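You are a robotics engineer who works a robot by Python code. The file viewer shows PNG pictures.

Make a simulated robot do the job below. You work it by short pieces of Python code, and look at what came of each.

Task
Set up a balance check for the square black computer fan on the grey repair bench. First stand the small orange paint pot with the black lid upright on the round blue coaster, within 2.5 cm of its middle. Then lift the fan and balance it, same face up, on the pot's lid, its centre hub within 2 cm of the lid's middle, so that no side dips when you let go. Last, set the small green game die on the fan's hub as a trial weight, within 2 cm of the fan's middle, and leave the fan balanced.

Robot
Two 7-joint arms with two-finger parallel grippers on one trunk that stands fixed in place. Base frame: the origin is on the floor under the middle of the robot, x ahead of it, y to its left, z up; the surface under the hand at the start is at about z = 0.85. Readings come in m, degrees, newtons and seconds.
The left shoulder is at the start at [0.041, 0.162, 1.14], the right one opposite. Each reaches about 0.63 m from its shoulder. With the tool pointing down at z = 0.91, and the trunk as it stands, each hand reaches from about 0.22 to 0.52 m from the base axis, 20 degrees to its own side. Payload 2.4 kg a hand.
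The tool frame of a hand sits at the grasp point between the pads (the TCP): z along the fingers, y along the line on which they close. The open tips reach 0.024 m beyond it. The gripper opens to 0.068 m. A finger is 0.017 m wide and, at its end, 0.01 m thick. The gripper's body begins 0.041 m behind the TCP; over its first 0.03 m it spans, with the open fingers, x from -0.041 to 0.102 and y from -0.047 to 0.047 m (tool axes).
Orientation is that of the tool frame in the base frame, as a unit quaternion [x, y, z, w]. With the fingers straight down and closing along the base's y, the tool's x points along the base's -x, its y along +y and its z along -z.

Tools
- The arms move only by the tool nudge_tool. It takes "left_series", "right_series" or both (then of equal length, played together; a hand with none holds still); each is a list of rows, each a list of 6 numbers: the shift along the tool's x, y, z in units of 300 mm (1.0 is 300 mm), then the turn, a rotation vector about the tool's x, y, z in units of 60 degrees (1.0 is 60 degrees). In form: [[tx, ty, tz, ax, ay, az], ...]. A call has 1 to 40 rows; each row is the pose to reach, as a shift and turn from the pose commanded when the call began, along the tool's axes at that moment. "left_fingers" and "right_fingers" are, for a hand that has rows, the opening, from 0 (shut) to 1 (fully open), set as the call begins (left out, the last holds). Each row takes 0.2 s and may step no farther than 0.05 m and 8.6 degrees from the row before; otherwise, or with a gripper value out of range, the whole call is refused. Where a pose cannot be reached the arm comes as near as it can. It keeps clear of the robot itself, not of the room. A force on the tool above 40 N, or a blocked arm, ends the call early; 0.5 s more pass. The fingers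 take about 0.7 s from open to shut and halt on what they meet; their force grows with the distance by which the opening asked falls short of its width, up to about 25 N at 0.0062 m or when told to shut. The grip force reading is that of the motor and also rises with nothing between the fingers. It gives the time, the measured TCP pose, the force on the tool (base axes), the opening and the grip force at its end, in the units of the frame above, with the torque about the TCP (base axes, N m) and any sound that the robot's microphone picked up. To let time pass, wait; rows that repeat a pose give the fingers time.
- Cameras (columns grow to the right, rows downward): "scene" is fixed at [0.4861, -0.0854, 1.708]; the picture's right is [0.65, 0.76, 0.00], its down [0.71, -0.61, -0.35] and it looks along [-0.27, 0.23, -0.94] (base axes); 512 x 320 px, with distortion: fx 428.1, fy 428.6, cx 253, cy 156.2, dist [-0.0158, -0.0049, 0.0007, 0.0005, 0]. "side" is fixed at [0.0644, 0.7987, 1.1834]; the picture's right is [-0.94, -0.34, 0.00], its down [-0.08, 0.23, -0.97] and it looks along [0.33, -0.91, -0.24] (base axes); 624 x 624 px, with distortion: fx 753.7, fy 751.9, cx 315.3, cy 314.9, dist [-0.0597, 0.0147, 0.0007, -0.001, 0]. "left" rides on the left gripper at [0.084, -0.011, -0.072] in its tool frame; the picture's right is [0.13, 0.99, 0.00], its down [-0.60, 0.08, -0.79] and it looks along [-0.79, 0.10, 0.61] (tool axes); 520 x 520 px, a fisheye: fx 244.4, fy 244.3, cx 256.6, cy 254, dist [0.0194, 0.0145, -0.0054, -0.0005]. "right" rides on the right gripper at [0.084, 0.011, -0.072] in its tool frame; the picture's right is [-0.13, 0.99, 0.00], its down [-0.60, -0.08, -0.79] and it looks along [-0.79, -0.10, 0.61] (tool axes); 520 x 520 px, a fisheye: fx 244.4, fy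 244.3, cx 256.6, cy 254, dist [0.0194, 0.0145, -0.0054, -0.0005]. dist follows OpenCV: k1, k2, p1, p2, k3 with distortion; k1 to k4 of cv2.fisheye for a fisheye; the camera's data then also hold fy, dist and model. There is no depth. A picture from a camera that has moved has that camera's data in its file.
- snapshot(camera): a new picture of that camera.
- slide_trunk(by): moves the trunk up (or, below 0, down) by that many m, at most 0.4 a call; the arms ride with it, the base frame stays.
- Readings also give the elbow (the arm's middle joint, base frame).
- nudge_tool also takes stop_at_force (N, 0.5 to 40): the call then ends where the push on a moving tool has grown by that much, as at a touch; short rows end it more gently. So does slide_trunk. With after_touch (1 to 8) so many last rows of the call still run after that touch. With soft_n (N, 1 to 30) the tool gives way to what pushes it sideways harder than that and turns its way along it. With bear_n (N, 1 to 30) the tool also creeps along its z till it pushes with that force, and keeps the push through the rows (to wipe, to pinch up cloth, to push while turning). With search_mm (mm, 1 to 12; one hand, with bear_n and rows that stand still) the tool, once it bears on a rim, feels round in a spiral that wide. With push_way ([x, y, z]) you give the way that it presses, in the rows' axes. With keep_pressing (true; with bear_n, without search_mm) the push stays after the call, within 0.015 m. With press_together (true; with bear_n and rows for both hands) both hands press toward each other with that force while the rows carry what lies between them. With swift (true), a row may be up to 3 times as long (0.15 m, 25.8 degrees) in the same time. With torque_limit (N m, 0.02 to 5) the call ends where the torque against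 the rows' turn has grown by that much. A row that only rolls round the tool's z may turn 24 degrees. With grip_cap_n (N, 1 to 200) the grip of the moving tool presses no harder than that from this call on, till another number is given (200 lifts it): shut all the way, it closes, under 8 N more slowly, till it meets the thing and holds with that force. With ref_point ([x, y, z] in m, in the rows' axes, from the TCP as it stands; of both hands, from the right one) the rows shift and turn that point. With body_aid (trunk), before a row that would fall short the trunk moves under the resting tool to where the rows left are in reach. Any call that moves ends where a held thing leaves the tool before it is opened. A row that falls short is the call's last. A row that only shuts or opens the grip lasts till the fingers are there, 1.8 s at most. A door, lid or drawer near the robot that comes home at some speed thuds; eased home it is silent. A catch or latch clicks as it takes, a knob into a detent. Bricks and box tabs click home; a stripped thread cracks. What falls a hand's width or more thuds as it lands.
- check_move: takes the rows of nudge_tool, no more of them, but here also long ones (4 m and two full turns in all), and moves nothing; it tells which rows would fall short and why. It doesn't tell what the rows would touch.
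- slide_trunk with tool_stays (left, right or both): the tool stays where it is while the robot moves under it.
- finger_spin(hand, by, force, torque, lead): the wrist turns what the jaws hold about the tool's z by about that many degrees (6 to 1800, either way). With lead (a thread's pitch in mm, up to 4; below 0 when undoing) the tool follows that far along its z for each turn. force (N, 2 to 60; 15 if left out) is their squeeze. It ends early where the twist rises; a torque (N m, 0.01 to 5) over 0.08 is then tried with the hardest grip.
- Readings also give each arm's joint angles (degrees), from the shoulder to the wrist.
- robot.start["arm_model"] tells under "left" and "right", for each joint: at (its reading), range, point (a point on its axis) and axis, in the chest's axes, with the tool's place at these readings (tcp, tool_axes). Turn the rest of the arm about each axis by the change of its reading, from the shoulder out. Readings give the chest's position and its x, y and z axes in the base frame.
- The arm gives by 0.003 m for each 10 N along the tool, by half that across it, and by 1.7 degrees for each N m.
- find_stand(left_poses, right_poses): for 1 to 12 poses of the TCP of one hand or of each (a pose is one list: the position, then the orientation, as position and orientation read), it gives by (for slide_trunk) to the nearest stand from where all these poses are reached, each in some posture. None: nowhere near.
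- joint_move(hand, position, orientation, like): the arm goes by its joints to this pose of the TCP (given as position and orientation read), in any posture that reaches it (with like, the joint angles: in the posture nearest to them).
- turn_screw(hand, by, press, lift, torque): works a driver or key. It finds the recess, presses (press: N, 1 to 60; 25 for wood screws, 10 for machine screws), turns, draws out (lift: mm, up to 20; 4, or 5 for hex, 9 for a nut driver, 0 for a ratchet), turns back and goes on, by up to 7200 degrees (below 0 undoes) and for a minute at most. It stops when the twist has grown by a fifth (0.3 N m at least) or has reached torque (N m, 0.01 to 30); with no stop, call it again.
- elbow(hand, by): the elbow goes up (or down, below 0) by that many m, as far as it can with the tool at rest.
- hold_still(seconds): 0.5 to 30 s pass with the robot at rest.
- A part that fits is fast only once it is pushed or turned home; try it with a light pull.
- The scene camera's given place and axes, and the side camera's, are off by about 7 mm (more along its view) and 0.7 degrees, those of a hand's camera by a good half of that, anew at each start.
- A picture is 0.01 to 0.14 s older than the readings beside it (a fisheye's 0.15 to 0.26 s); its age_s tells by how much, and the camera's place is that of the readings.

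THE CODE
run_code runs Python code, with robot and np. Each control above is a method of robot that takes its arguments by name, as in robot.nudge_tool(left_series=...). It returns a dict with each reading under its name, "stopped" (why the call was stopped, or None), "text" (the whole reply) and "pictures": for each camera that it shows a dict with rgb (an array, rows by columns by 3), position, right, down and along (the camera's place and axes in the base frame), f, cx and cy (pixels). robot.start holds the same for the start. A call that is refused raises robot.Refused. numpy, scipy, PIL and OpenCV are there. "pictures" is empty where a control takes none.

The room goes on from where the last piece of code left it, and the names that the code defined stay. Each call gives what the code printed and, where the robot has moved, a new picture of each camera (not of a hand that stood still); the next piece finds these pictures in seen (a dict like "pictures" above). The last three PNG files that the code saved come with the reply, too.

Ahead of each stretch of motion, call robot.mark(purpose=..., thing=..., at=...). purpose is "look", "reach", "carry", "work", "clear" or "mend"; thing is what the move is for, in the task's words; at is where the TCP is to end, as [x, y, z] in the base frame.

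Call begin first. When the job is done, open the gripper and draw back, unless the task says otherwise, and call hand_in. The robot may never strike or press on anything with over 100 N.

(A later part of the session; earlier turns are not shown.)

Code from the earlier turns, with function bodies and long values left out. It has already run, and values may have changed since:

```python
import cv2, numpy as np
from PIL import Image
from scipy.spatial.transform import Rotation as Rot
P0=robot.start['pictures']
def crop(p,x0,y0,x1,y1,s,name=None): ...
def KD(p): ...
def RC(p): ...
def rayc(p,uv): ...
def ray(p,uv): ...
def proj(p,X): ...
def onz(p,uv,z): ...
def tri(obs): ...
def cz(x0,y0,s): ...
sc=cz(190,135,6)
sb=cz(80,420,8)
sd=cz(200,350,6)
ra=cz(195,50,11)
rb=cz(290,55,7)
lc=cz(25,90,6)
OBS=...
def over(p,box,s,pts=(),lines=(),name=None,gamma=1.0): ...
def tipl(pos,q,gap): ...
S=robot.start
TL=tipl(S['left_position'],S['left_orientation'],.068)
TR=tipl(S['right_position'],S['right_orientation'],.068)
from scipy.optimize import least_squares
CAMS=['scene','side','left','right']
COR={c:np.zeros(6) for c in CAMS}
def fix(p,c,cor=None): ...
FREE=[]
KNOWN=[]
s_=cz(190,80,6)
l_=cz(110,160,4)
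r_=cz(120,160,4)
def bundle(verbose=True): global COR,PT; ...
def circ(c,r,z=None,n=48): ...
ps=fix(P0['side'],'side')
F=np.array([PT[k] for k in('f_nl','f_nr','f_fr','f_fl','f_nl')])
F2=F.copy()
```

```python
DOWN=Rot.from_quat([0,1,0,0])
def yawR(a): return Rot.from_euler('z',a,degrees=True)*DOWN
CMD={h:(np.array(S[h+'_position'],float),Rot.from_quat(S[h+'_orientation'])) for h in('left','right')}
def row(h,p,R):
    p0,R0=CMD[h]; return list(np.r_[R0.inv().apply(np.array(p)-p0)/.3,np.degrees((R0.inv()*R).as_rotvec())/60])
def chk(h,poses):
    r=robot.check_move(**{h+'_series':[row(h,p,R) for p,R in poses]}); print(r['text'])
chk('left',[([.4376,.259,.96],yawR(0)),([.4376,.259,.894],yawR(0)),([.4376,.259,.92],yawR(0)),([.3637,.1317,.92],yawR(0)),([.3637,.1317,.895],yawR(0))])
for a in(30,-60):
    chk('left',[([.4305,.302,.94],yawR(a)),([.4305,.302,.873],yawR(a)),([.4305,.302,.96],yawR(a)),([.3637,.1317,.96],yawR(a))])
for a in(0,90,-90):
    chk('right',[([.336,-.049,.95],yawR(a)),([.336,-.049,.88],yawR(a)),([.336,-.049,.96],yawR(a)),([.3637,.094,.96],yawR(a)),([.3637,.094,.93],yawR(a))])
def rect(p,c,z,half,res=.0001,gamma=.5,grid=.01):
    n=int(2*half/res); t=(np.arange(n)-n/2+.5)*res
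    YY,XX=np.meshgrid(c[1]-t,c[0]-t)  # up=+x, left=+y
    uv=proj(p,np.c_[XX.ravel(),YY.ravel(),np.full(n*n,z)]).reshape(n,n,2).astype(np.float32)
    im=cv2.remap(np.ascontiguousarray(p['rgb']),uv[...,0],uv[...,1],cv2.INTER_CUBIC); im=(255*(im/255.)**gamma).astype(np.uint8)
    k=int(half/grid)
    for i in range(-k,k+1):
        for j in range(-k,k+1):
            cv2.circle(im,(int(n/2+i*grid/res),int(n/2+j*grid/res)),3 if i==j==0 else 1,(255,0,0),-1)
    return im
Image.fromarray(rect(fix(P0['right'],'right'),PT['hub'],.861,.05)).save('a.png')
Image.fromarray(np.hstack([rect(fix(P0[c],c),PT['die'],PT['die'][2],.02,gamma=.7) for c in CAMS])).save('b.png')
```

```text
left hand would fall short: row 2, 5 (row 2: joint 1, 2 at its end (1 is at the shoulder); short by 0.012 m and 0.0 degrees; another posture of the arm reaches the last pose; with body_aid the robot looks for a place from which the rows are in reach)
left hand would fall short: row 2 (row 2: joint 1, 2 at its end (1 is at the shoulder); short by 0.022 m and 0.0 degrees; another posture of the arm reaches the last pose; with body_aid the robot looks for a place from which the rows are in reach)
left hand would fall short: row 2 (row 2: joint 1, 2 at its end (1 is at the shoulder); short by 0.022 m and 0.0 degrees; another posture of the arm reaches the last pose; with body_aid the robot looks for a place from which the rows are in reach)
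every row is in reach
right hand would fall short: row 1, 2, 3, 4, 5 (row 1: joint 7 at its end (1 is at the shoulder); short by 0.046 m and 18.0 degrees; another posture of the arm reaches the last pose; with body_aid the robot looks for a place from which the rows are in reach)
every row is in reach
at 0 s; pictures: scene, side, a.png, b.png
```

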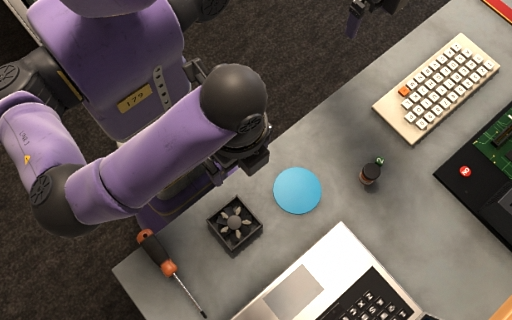

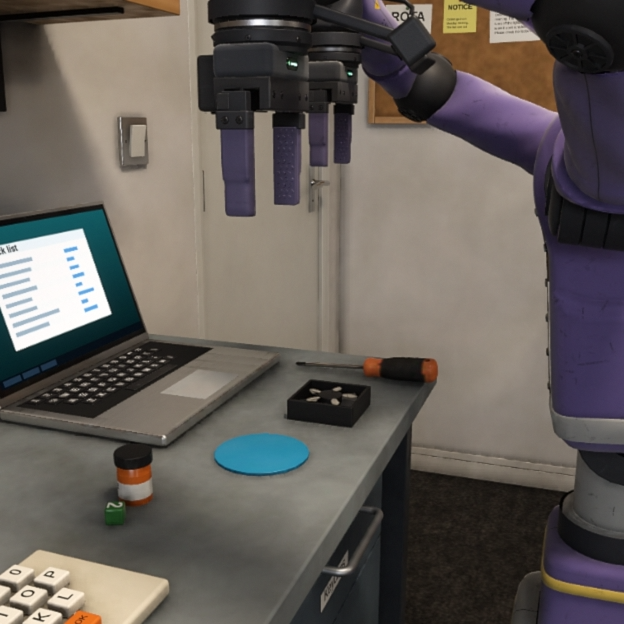

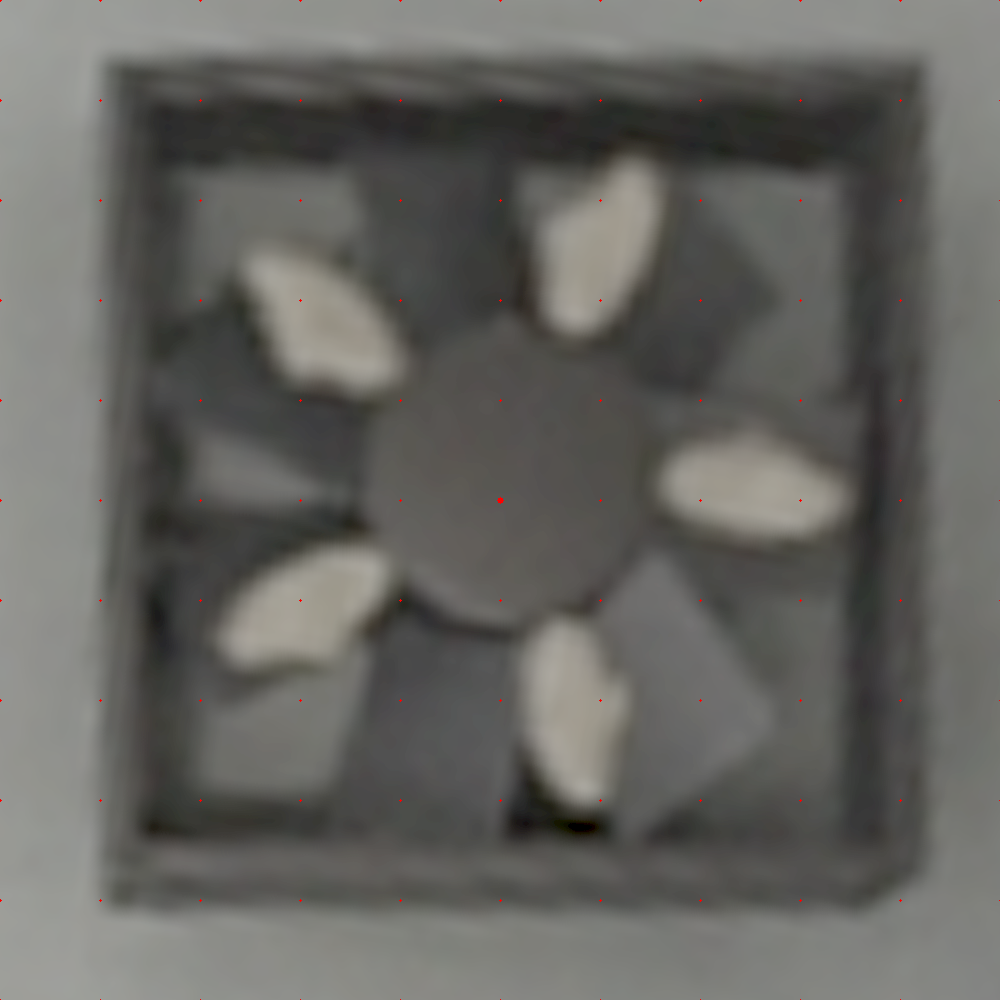

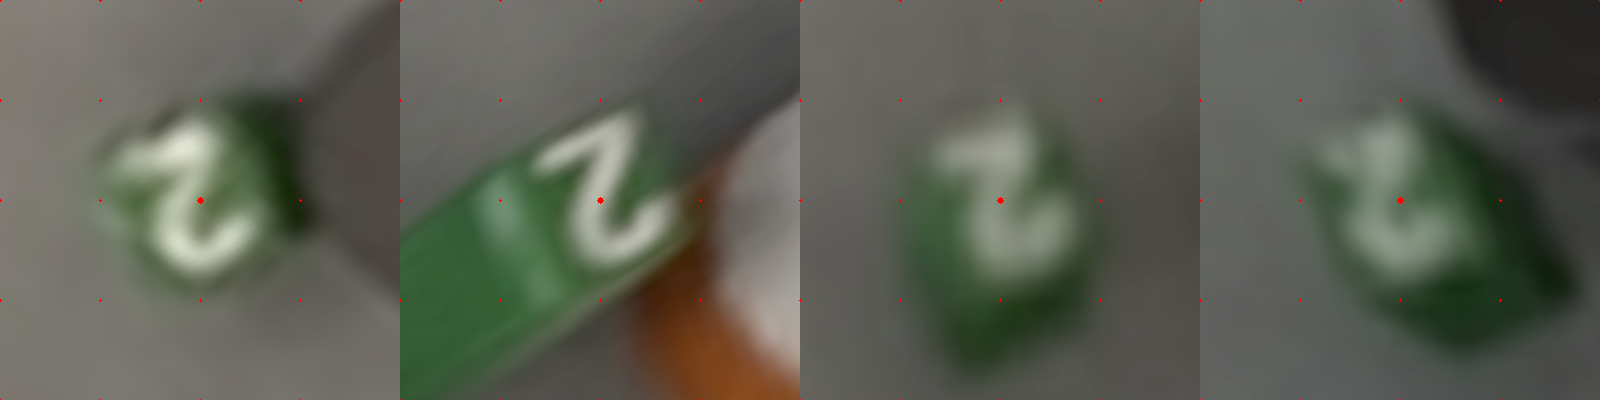

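```python
AM=S['arm_model']
def fk(h,q,st=S,full=False):
    m=AM[h]; R=np.eye(3); t=np.zeros(3); pts=[]
    for i in range(7):
        p=np.array(m['point'][i]); pts.append(R@p+t); a=np.array(m['axis'][i]); Ri=Rot.from_rotvec(a/np.linalg.norm(a)*np.radians(q[i]-m['at'][i])).as_matrix()
        t=t+R@(p-Ri@p); R=R@Ri
    C=np.array(st['chest axes']).T; c=np.array(st['chest position'])
    P=c+C@(R@np.array(m['tcp'])+t); RR=Rot.from_matrix(C@R@np.array(m['tool_axes']).T)
    if full: return P,RR,c+np.array(pts)@C.T
    return P,RR
print(fk('left',AM['left']['at'],full=True)[::2],fk('left',AM['left']['at'])[1].as_quat())
def ik(h,p,R,q0,st=S,w=1e-5,ez=None):
    lo,hi=np.array(AM[h]['range']).T
    def f(q):
        P,RR,pts=fk(h,q,st,True); r=np.r_[P-p,.2*(RR*R.inv()).as_rotvec(),w*(q-q0)]
        return r if ez is None else np.r_[r,.1*(pts[3][2]-ez)]
    o=least_squares(f,np.clip(q0,lo+1,hi-1),bounds=(lo,hi)); return o.x,np.linalg.norm(o.fun[:6])
for nm,p,a in[('hover',[.4376,.259,.96],0),('pot',[.4376,.259,.894],0),('coaster',[.3637,.1317,.895],0),('die',[.4305,.302,.873],27),('hub',[.3637,.1317,.95],27)]:
    for ez in(1.02,1.06,1.1,1.15):
        q,e=ik('left',np.array(p),yawR(a),np.array([60,50,-40,50,60,-90,30.]),ez=ez)
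        print(nm,q.round(0),round(e,4),fk('left',q,full=True)[2][3])
Q=lambda a:list(yawR(a).as_quat())
print(robot.find_stand(left_poses=[[.4376,.259,.894]+Q(0),[.3637,.1317,.895]+Q(0),[.4305,.302,.872]+Q(27),[.3637,.1317,.95]+Q(27)])['text'])
```

```text
(array([0.2655, 0.3309, 1.1582]), array([[0.0412, 0.1012, 1.1413],
       [0.0412, 0.1623, 1.1413],
       [0.0383, 0.2261, 1.1742],
       [0.0561, 0.3714, 1.2593],
       [0.1253, 0.3736, 1.2891],
       [0.2649, 0.3307, 1.3241],
       [0.2651, 0.3308, 1.2691]])) [0.     1.     0.0007 0.0017]
hover [  62.   32.  -27.   69.   45. -115.   11.] 0.0004 [0.2296 0.28   1.0491]
hover [  65.   36.  -35.   69.   53. -111.   14.] 0.0 [0.2276 0.291  1.0602]
hover [ 79.  45. -64.  69.  74. -99.  21.] 0.0 [0.2236 0.3135 1.0997]
hover [  99.   46. -101.   69.   96.  -83.   22.] 0.0 [0.2244 0.3179 1.1492]
pot [  54.   29.  -25.   65.   39. -106.    7.] 0.0 [0.219  0.2703 1.0206]
pot [ 66.  41. -56.  65.  65. -93.  17.] 0.0 [0.2194 0.3019 1.0599]
pot [ 82.  45. -87.  65.  84. -80.  21.] 0.0 [0.2251 0.3115 1.0994]
pot [ 101.   40. -126.   65.  110.  -64.   19.] 0.0 [0.2379 0.3005 1.1487]
coaster [  55.   36.  -54.  101.   60. -104.   51.] 0.0 [0.2084 0.2855 1.02  ]
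coaster [ 68.  41. -73. 101.  70. -93.  56.] 0.0 [0.2198 0.3013 1.0598]
coaster [ 83.  43. -92. 101.  79. -81.  59.] 0.0 [0.2301 0.3052 1.0996]
coaster [ 100.   39. -117.  101.   90.  -66.   61.] 0.0 [0.2415 0.2952 1.1493]
die [  52.   33.  -23.   59.   39. -100.   27.] 0.0 [0.2096 0.2845 1.0205]
die [ 65.  44. -58.  59.  67. -87.  36.] 0.0 [0.2094 0.3137 1.0598]
die [ 82.  47. -94.  59.  89. -74.  39.] 0.0 [0.2172 0.3207 1.0992]
die [ 103.   40. -140.   59.  123.  -57.   34.] 0.0 [0.2367 0.3023 1.1481]
hub [  59.   34.  -47.  104.   64. -115.   80.] 0.0002 [0.2205 0.2804 1.0329]
hub [  67.   39.  -59.  104.   72. -107.   83.] 0.0 [0.2242 0.2955 1.0599]
hub [ 81.  43. -77. 104.  81. -95.  86.] 0.0 [0.2284 0.3074 1.0997]
hub [  99.   43. -101.  104.   91.  -81.   87.] 0.0 [0.2324 0.308  1.1495]
by: -0.1
at 0 s; pictures: scene, side
```

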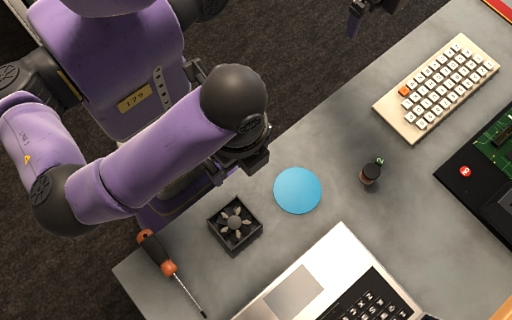

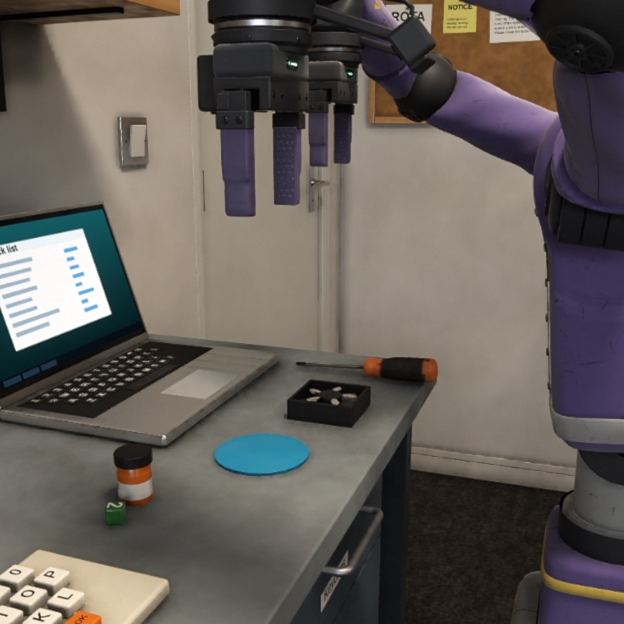

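```python
qa=np.array(AM['left']['at']); qb,e=ik('left',np.array([.4376,.259,.965]),yawR(0),np.array([79,45,-64,69,74,-99,21.]),ez=1.1)
print(qb,e)
for t in np.linspace(0,1,11):
    P,RR,pts=fk('left',qa+t*(qb-qa),full=True); print(round(t,1),P,RR.apply([0,0,1]),pts[3])
```

```text
[  78.4546   44.4042  -62.8935   69.3691   73.4466 -100.0152   20.7392] 9.713661185279792e-08
0.0 [0.2655 0.3309 1.1582] [ 0.0034  0.0013 -1.    ] [0.0561 0.3714 1.2593]
0.1 [0.2667 0.361  1.137 ] [ 0.0471 -0.0707 -0.9964] [0.0489 0.3857 1.2303]
0.2 [0.2711 0.382  1.109 ] [ 0.0744 -0.1369 -0.9878] [0.049  0.3956 1.1998]
0.3 [0.2802 0.3926 1.0769] [ 0.0845 -0.1953 -0.9771] [0.0562 0.4007 1.1699]
0.4 [0.2945 0.3925 1.0442] [ 0.0784 -0.2418 -0.9672] [0.0703 0.4011 1.1425]
0.5 [0.3135 0.3828 1.0139] [ 0.0587 -0.2713 -0.9607] [0.0903 0.3968 1.1192]
0.6 [0.3361 0.3649 0.9887] [ 0.0303 -0.278  -0.9601] [0.1148 0.3879 1.1016]
0.7 [0.3609 0.3411 0.9704] [ 0.0005 -0.2566 -0.9665] [0.1423 0.3746 1.0906]
0.8 [0.3867 0.3141 0.96  ] [-0.0211 -0.2032 -0.9789] [0.1709 0.3574 1.0867]
0.9 [0.4124 0.286  0.9581] [-0.0244 -0.1168 -0.9929] [0.1987 0.3367 1.09  ]
1.0 [0.4376 0.259  0.965 ] [ 0. -0. -1.] [0.2241 0.313  1.1   ]
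at 0 s; pictures: none, as the robot has not moved
```

```python
robot.mark(purpose='reach',thing='small orange paint pot with the black lid',at=[.4376,.259,.894])
r=robot.joint_move(hand='left',position=[.4376,.259,.965],orientation=Q(0),like=[float(x) for x in qb]); print(r['text'])
CMD['left']=(np.array([.4376,.259,.965]),yawR(0)); R1=r
```

```text
time: 3.2
left_position: [0.4379, 0.2597, 0.9655]
left_orientation: [-0.001, 1.0, -0.001, -0.004]
left_wrist_force: [0.2, 0.8, -0.1]
left_moment: [0.0, -0.01, 0.01]
left_finger_gap: 0.068
left_grip_force: 0.1
left_joint angles: [78.0, 45.3, -61.9, 71.9, 73.6, -101.1, 22.2]
left_elbow: [0.2211, 0.3178, 1.0992]
right_position: [0.3271, 0.0201, 1.1698]
right_orientation: [0.0, 1.0, -0.001, -0.001]
right_wrist_force: [0.1, -0.4, -0.1]
right_moment: [-0.01, 0.0, 0.0]
right_finger_gap: 0.068
right_grip_force: 0.1
right_joint angles: [116.5, 7.6, -70.1, 79.3, -71.4, 115.1, -100.3]
right_elbow: [0.2643, -0.1696, 1.2369]
trunk travel left (down, up): [-0.354, 0.495]
chest position: [0.027, 0.0019, 1.1412]
chest axes: [[0.996, -0.0002, -0.0895], [0.0, 1.0, -0.0017], [0.0895, 0.0016, 0.996]]
at 3 s; pictures: scene, left, side
```

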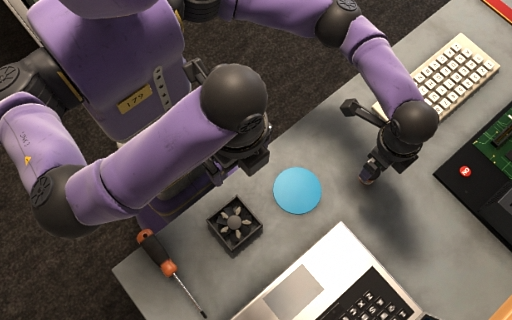

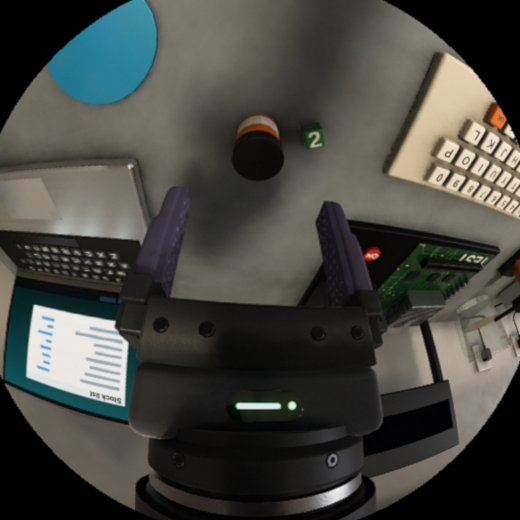

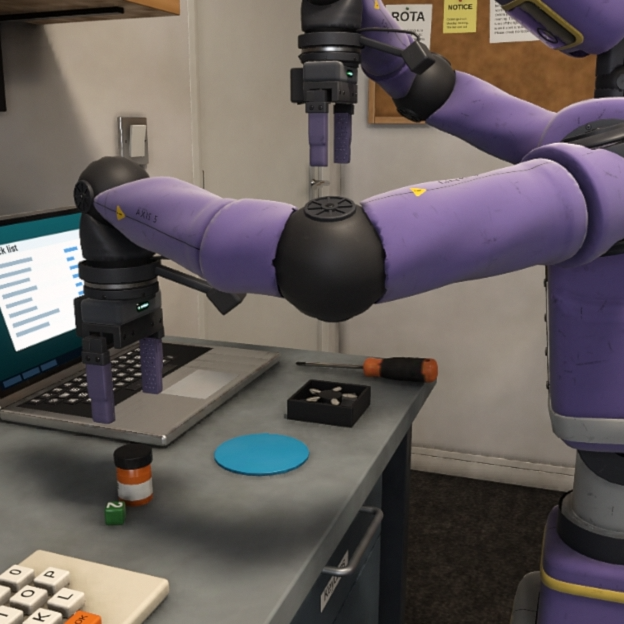

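```python
P1=dict(seen)
def sq(c,h,a,z=None):
    v=Rot.from_euler('z',a,degrees=True).apply(h*np.array([[1,1,0],[1,-1,0],[-1,-1,0],[-1,1,0],[1,1,0]]))+np.array([c[0],c[1],c[2] if z is None else z])
    return np.vstack([np.linspace(v[i],v[i+1],8) for i in range(4)])
over(fix(P1['left'],'left'),(220,100,340,190),10,lines=[circ(PT['lid'],.017),circ(PT['lid'],.016,.847),sq(PT['die'],.008,27),sq(PT['die'],.008,27,.847)],pts=[PT['lid'],PT['die']],name='a.png',gamma=.6)
over(fix(P1['side'],'side'),(70,340,190,460),8,lines=tipl(R1['left_position'],R1['left_orientation'],.0695),name='b.png',gamma=.6)
over(fix(P1['left'],'left'),(110,140,160,190),10,pts=[PT['lap']],name='c.png')
```

```text
at 3 s; pictures: a.png, b.png, c.png
```

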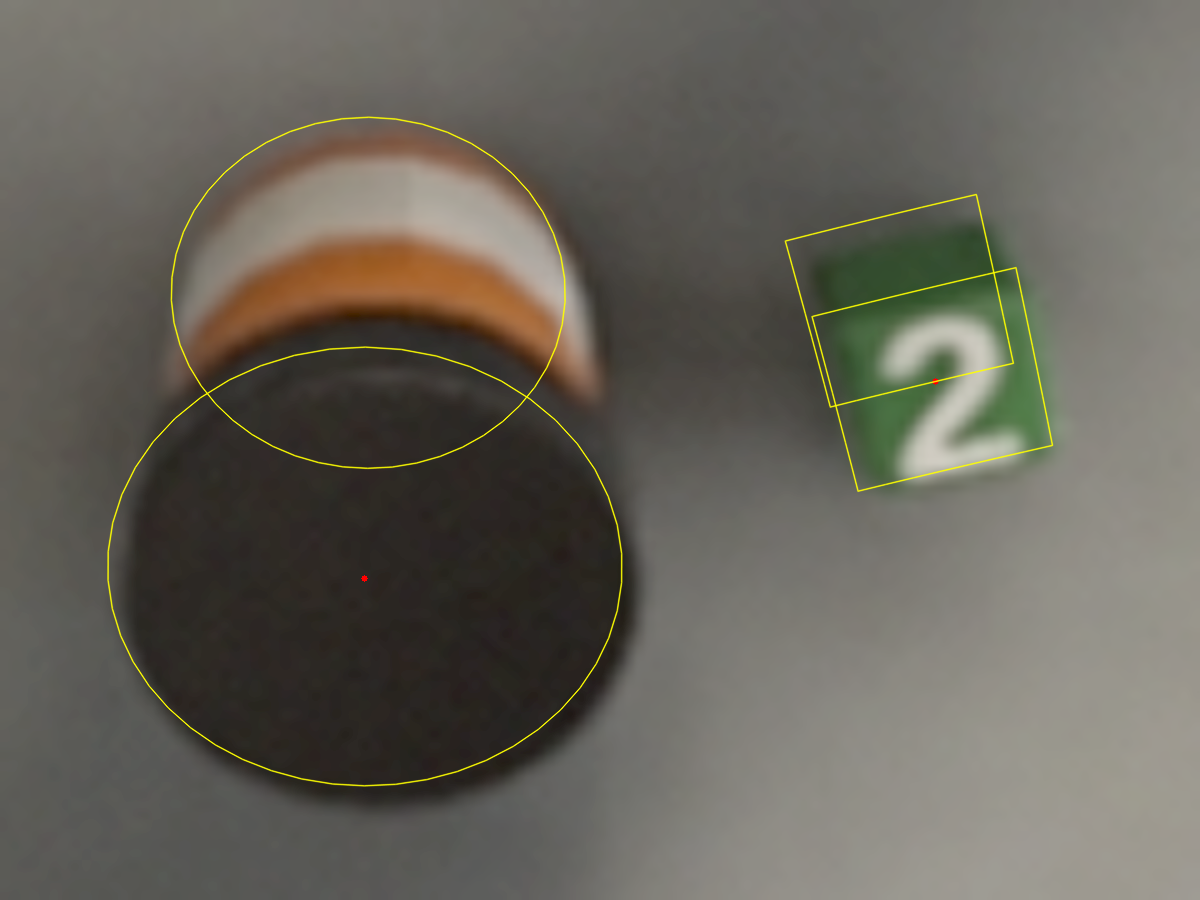

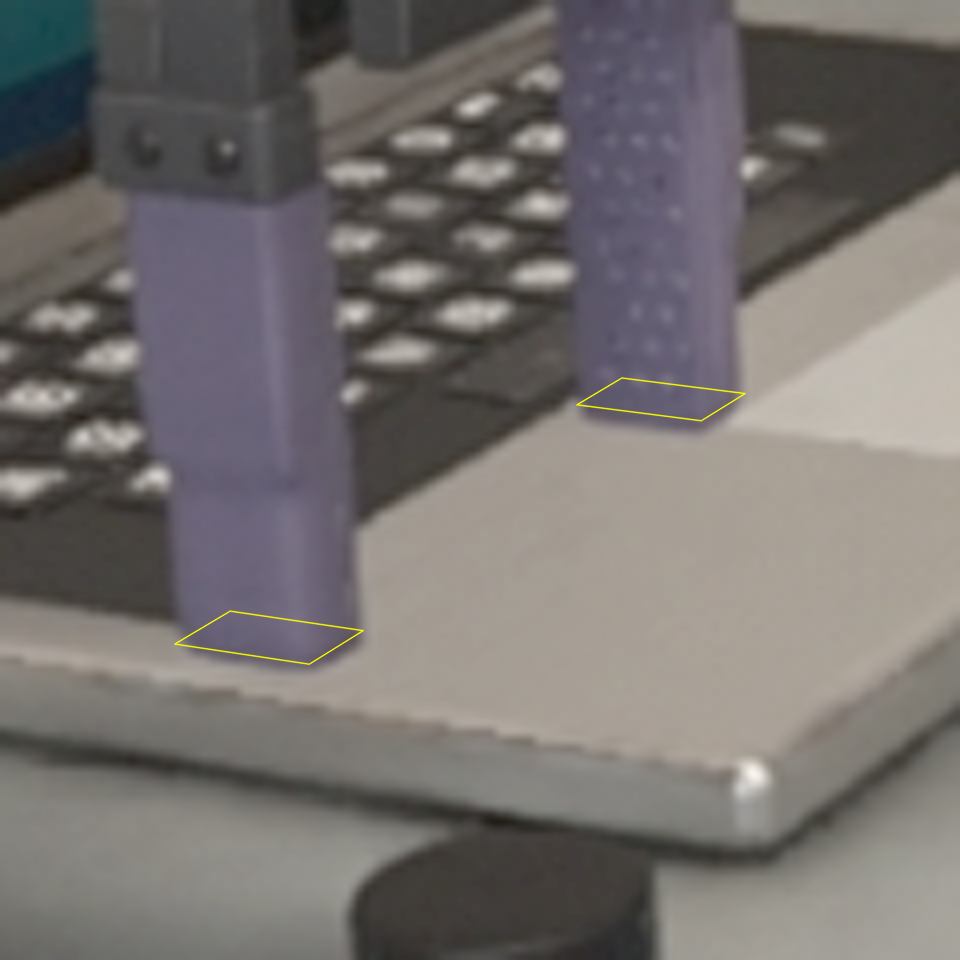

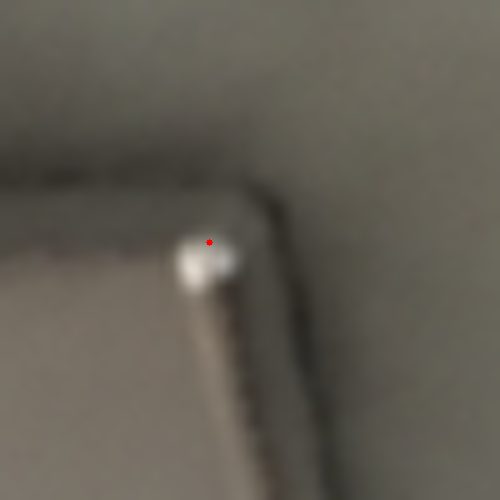

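```python
z1=cz(220,100,10); z2=cz(70,340,8)
FREE+= [('lid','left',P1['left'],z1(381,600),.8),('die','left',P1['left'],z1(946,390),.8),('lap','left',P1['left'],cz(110,140,10)(206,260),1.)]
for sg,uv in[(1,(268,642)),(-1,(660,408))]:
    KNOWN.append(('side',P1['side'],R1['left_position'],R1['left_orientation'],[0,sg*.039,.024],z2(*uv),.6))
o=bundle()
from scipy.spatial.transform import Slerp
def plan(h,pts,R=None,T=None,v=.15,blend=.02,hold=0):
    p0,R0=CMD[h]; R=R0 if R is None else R
    W=[p0]+[np.array(p,float) for p in pts]; C=[W[0]]
    for i in range(1,len(W)-1):
        a,b,c=W[i-1:i+2]; la,lb=np.linalg.norm(a-b),np.linalg.norm(c-b)
        A=b+(a-b)*min(blend/la,.5); B=b+(c-b)*min(blend/lb,.5)
        C+=[(1-t)**2*A+2*t*(1-t)*b+t*t*B for t in np.linspace(0,1,12)]
    C=np.array(C+[W[-1]]); s=np.r_[0,np.cumsum(np.linalg.norm(np.diff(C,axis=0),axis=1)+1e-9)]
    ang=np.degrees((R0.inv()*R).magnitude())
    n=int(np.ceil(max((T or s[-1]/v)/.2,ang*1.6/8,s[-1]*1.6/.048,2)))
    u=(1-np.cos(np.pi*np.arange(1,n+1)/n))/2; sl=Slerp([0,1],Rot.concatenate([R0,R]))
    poses=[(np.array([np.interp(x*s[-1],s,C[:,k]) for k in range(3)]),sl(min(x,1))) for x in u]
    return poses+[poses[-1]]*hold
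def brief(r,hs):
    print('t',r['time'],'stopped',r['stopped'])
    for h in hs: print(h,*[(k,r.get(h+'_'+k)) for k in('position','orientation','wrist_force','moment','finger_gap','grip_force','joint angles')])
    for l in r['text'].split('\n'):
        if not l.startswith(('left_','right_','time','trunk','chest')): print('  >',l)
def go(h,pts,R=None,gap=None,T=None,v=.15,blend=.02,hold=0,**kw):
    poses=plan(h,pts,R,T,v,blend,hold); a={h+'_series':[[float(x) for x in row(h,p,q)] for p,q in poses]}
    c=robot.check_move(**a)['text']
    if 'every row is in reach' not in c: raise RuntimeError(c)
    if gap is not None: a[h+'_fingers']=float(gap/.068)
    r=robot.nudge_tool(**a,**kw)
    CMD[h]=poses[-1] if not r['stopped'] else (np.array(r[h+'_position'],float),poses[-1][1])
    brief(r,[h]); return r
g=[PT['lid'][0]+.0003,PT['lid'][1]+.0003,.896]; print(g)
R2=go('left',[g],gap=.052,T=1.2)
```

```text
cost 19.781340060555205 71 g 0.0007026693890294003 max 1.8482049542189145
scene [0.1054 3.5334 4.4317] [-0.5282 -0.235  -0.1441]
side [-2.3051 -1.8535 -5.1602] [-0.1147  0.0639  0.0088]
left [0.7641 1.3614 0.1404] [-0.3608  0.0121 -0.1635]
right [-2.4935  0.3418 -0.1627] [0.0413 0.1708 0.1154]
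coaster [0.3639 0.1323 0.851 ] [0.8556 1.0479 1.0746]
die [0.4303 0.3026 0.8638] [0.671  0.6712 0.7346]
f_fl [0.3763 0.0291 0.873 ] [0.7101 0.9304 0.8643]
f_fr [ 0.3768 -0.0502  0.8725] [0.7834 1.1322 0.9762]
f_nl [0.2964 0.0295 0.8733] [0.6591 0.9282 0.8548]
f_nr [ 0.2976 -0.0503  0.8727] [0.7209 1.1371 0.9779]
hub [ 0.3363 -0.0103  0.871 ] [0.7098 1.0196 0.9185]
lap [0.4698 0.1525 0.8631] [0.7408 0.7905 0.8145]
lid [0.4376 0.2597 0.8955] [0.6297 0.6134 0.6904]
[np.float64(0.43789984241109997), np.float64(0.25998929054963205), 0.896]
t 4.6 stopped None
left ('position', [0.4372, 0.2596, 0.8958]) ('orientation', [-0.001, 1.0, 0.001, -0.001]) ('wrist_force', [0.7, -0.1, -0.2]) ('moment', [-0.03, 0.03, -0.01]) ('finger_gap', 0.052) ('grip_force', 0.0) ('joint angles', [69.4, 43.9, -63.3, 68.8, 69.8, -90.9, 20.5])
  > left joints allow a turn about the tool's z of: [190.0, -160.0]
at 5 s; pictures: scene, left, side
```

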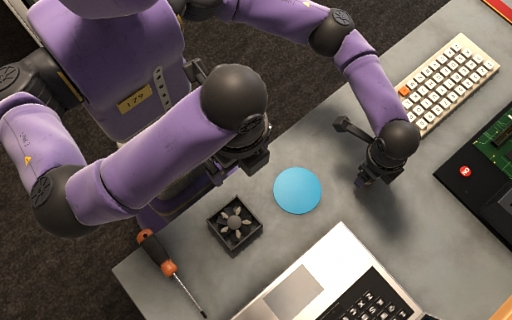

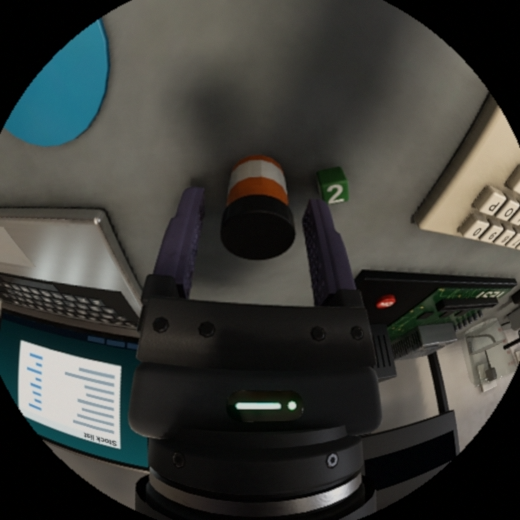

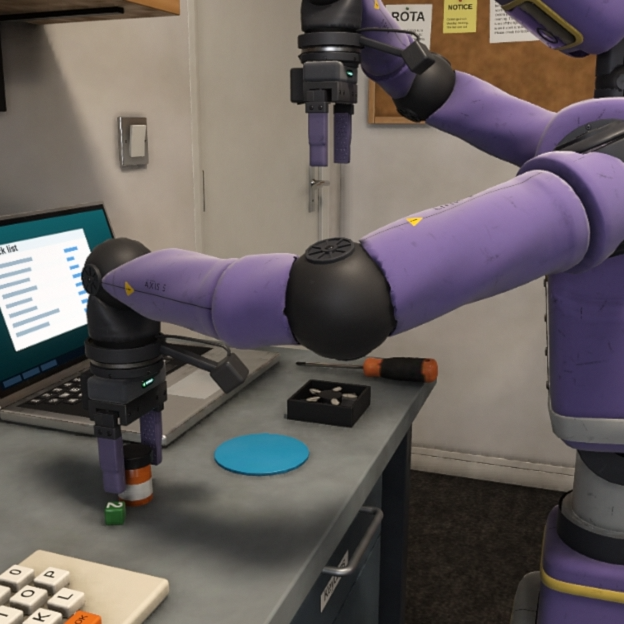

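```python
P2=dict(seen)
def grip(h,gap,**kw):
    r=robot.nudge_tool(**{h+'_series':[[0]*6],h+'_fingers':float(gap/.068)},**kw); brief(r,[h]); return r
R3=grip('left',0,grip_cap_n=12)
```

```text
t 6.6 stopped None
left ('position', [0.4371, 0.2601, 0.8957]) ('orientation', [-0.001, 1.0, 0.0, 0.001]) ('wrist_force', [-0.6, -0.2, -0.4]) ('moment', [0.02, -0.03, 0.01]) ('finger_gap', 0.0341) ('grip_force', 12.4) ('joint angles', [69.2, 44.1, -63.2, 68.9, 69.9, -90.7, 20.4])
  > left joints allow a turn about the tool's z of: [190.0, -160.0]
at 7 s; pictures: scene, left, side
```

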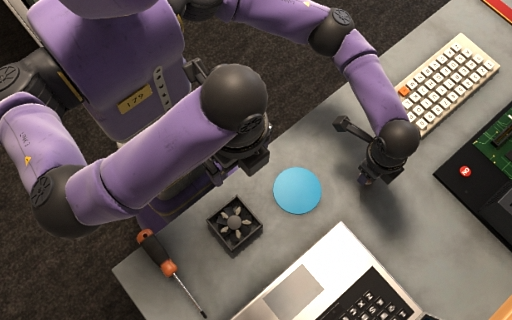

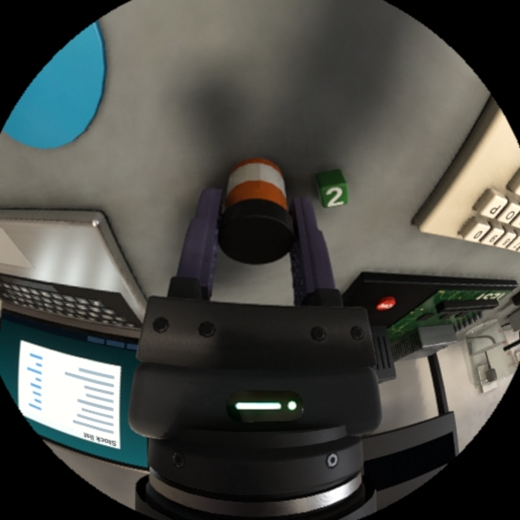

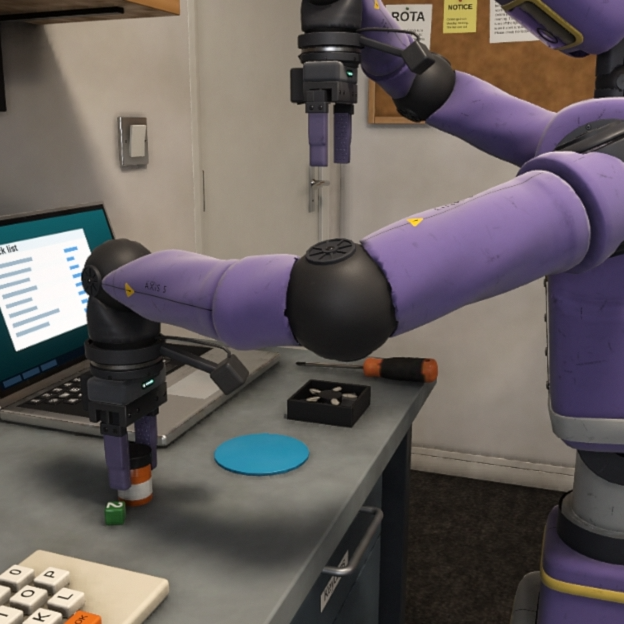

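```python
cx,cy=.3637,.1323
robot.mark(purpose='carry',thing='small orange paint pot onto the round blue coaster',at=[cx,cy,.899])
R4=go('left',[[g[0],g[1],.93],[cx,cy,.93],[cx,cy,.904]],T=2.0,blend=.03)
R5=go('left',[[cx,cy,.8975]],T=1.0,stop_at_force=2.5)
```

```text
t 9.6 stopped None
left ('position', [0.3643, 0.1321, 0.9029]) ('orientation', [-0.001, 1.0, 0.0, 0.001]) ('wrist_force', [-0.2, 0.0, -0.4]) ('moment', [0.01, 0.0, 0.02]) ('finger_gap', 0.0341) ('grip_force', 12.1) ('joint angles', [64.5, 40.9, -65.9, 103.6, 68.4, -97.9, 56.4])
  > left joints allow a turn about the tool's z of: [230.0, -120.0]
t 11.3 stopped stopped in row 5 (left hand): the force on the tool changed by as much as was asked; the commanded pose now lies on the row's line, as far along as the tool got
left ('position', [0.3637, 0.132, 0.8991]) ('orientation', [-0.001, 1.0, 0.0, 0.001]) ('wrist_force', [-0.1, 0.3, 2.6]) ('moment', [-0.03, 0.01, 0.02]) ('finger_gap', 0.0341) ('grip_force', 11.8) ('joint angles', [64.0, 40.8, -66.1, 103.0, 67.8, -97.2, 55.9])
  > left joints allow a turn about the tool's z of: [230.0, -120.0]
  > stopped in row 5 (left hand): the force on the tool changed by as much as was asked; the commanded pose now lies on the row's line, as far along as the tool got
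at 11 s; pictures: scene, left, side
```

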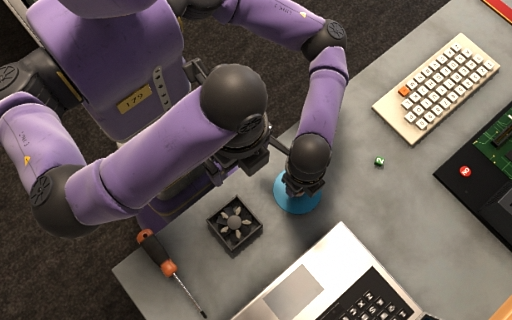

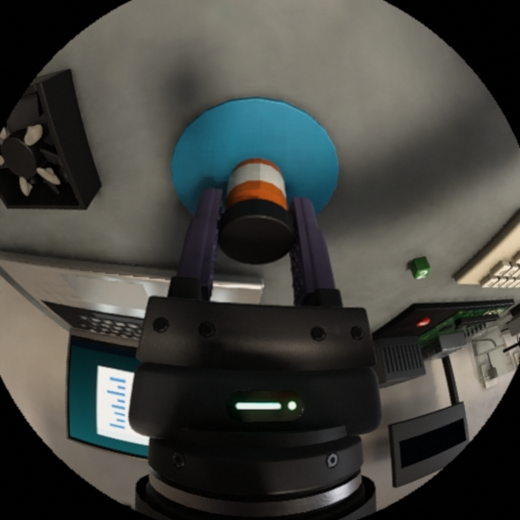

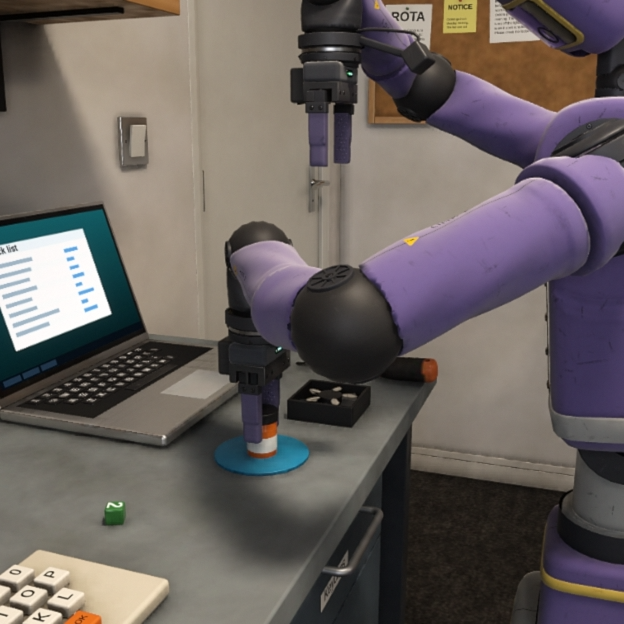

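```python
P5=dict(seen)
dw=[.4303,.3026,.935]
robot.mark(purpose='clear',thing='small orange paint pot with the black lid',at=dw)
R6=grip('left',.048)
R7=go('left',[[cx,.132,.965],dw],R=yawR(27),T=2.2,blend=.025)
over(P5['left'],(0,55,120,225),6,name='a.png',gamma=.45)
```

```text
t 11.8 stopped None
left ('position', [0.3629, 0.133, 0.8989]) ('orientation', [-0.001, 1.0, 0.0, 0.0]) ('wrist_force', [0.7, 0.6, -0.4]) ('moment', [-0.01, -0.02, 0.0]) ('finger_gap', 0.0476) ('grip_force', 0.0) ('joint angles', [63.9, 41.0, -66.1, 103.3, 67.9, -97.2, 56.1])
  > left joints allow a turn about the tool's z of: [230.0, -120.0]
t 14.7 stopped None
left ('position', [0.4308, 0.3022, 0.9346]) ('orientation', [-0.232, 0.973, -0.001, 0.001]) ('wrist_force', [-0.4, -0.2, 0.9]) ('moment', [-0.01, 0.0, 0.0]) ('finger_gap', 0.0476) ('grip_force', 0.1) ('joint angles', [73.3, 49.9, -61.3, 68.2, 72.7, -95.3, 40.9])
  > left joints allow a turn about the tool's z of: [210.0, -130.0]
at 15 s; pictures: scene, left, side, a.png
```

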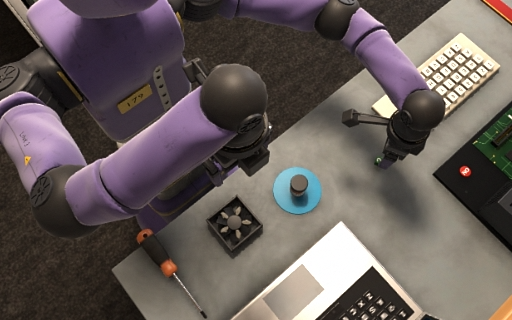

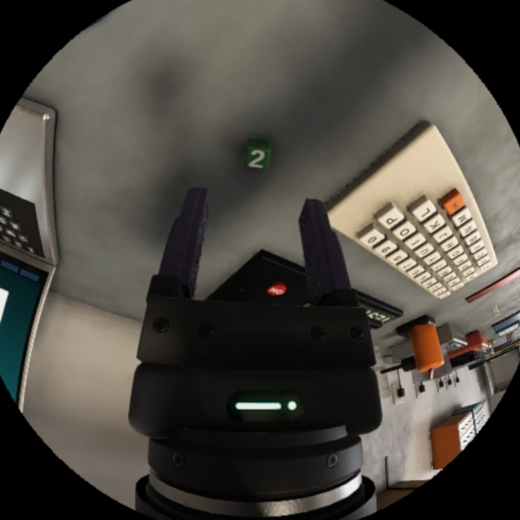

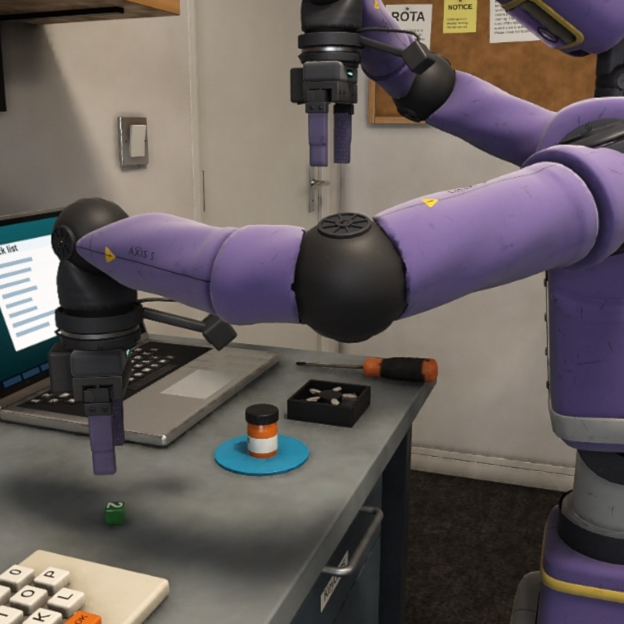

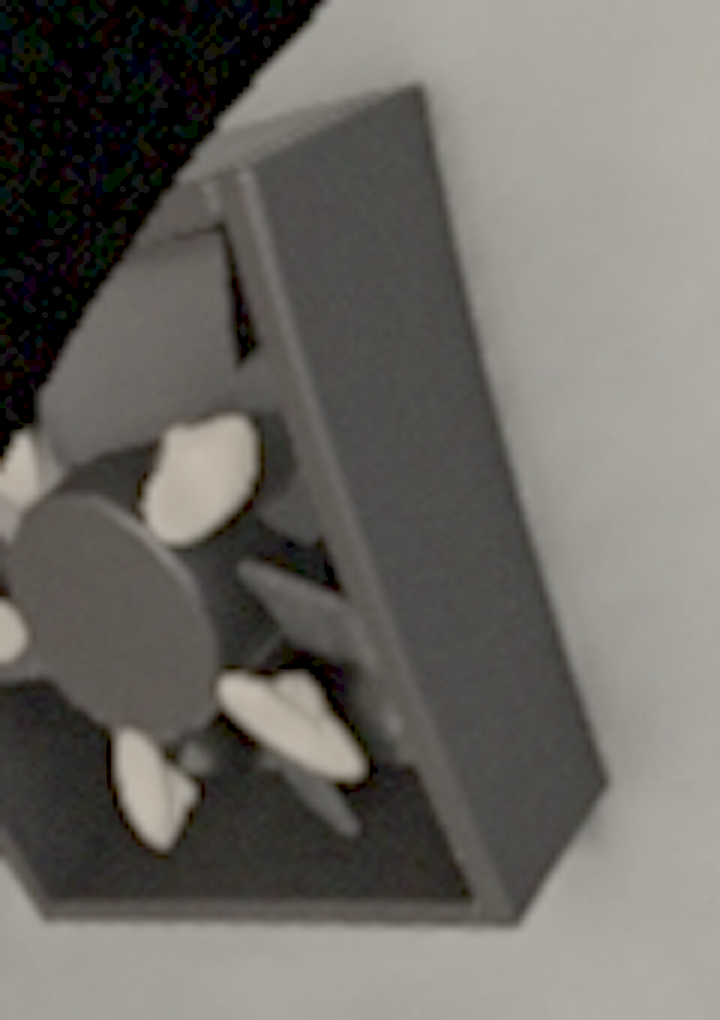

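```python
P7=dict(seen)
z5=cz(0,55,6); pl5=fix(P5['left'],'left'); pr0=fix(P0['right'],'right')
H=PT['hub'].copy()
Image.fromarray(np.hstack([rect(pr0,H,.867,.045,res=.00012),rect(pl5,H,.867,.045,res=.00012)])).save('a.png')
for nm,uv in[('b10 outer',(357,832)),('b70 inner',(240,565)),('dust54 tip',(364,775)),('b180 outer',(222,228))]:
    print(nm,[(z,((onz(pl5,z5(*uv),z)[0]-H)[:2]*1000).round(1)) for z in(.855,.862,.865,.868,.871)])
L=np.array([.364,.1322,.899])
a=over(fix(P7['side'],'side'),(205,390,320,485),7,lines=[circ(L,.017),circ(L,.016,.852),circ(PT['coaster'],.05)],gamma=.6)
b=over(fix(P7['scene'],'scene'),(265,155,335,221),10,lines=[circ(L,.017),circ(PT['coaster'],.05)],gamma=.6)
Image.fromarray(np.hstack([a[:660],b])).save('b.png')
chk('right',[([.336,.028,.95],yawR(0)),([.336,.028,.885],yawR(0)),([.336,.028,.96],yawR(0)),([.3637,.170,.96],yawR(0)),([.3637,.170,.935],yawR(0)),([.3637,.170,.98],yawR(0))])
print(ik('right',np.array([.3637,.170,.96]),yawR(0),np.array(AM['right']['at'])))
```

```text
b10 outer [(0.855, array([44. ,  2.3])), (0.862, array([38. , 10.1])), (0.865, array([35.4, 13.4])), (0.868, array([32.8, 16.8])), (0.871, array([30.3, 20.1]))]
b70 inner [(0.855, array([6.1, 2.6])), (0.862, array([ 2.4, 10.4])), (0.865, array([ 0.8, 13.8])), (0.868, array([-0.8, 17.1])), (0.871, array([-2.4, 20.4]))]
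dust54 tip [(0.855, array([35.3,  7.8])), (0.862, array([29.8, 15.3])), (0.865, array([27.5, 18.5])), (0.868, array([25.1, 21.7])), (0.871, array([22.8, 24.9]))]
b180 outer [(0.855, array([-30.3,  16. ])), (0.862, array([-31.8,  23. ])), (0.865, array([-32.5,  26. ])), (0.868, array([-33.1,  29. ])), (0.871, array([-33.8,  32. ]))]
right hand would fall short: row 4, 5, 6 (row 4: joint 2 at its end (1 is at the shoulder); short by 0.019 m and 0.0 degrees; no clear posture reaches the last pose from here; it does with the tool turned by [11.0, -11.0, 0.0] degrees about the base axes; with body_aid the robot looks for a place from which the rows are in reach)
(array([  92.0347,  -23.    ,  -89.9941,   46.0058,  -92.9452,   86.1835, -110.9475]), np.float64(0.015546198756970738))
at 15 s; pictures: scene, side, a.png, b.png
```

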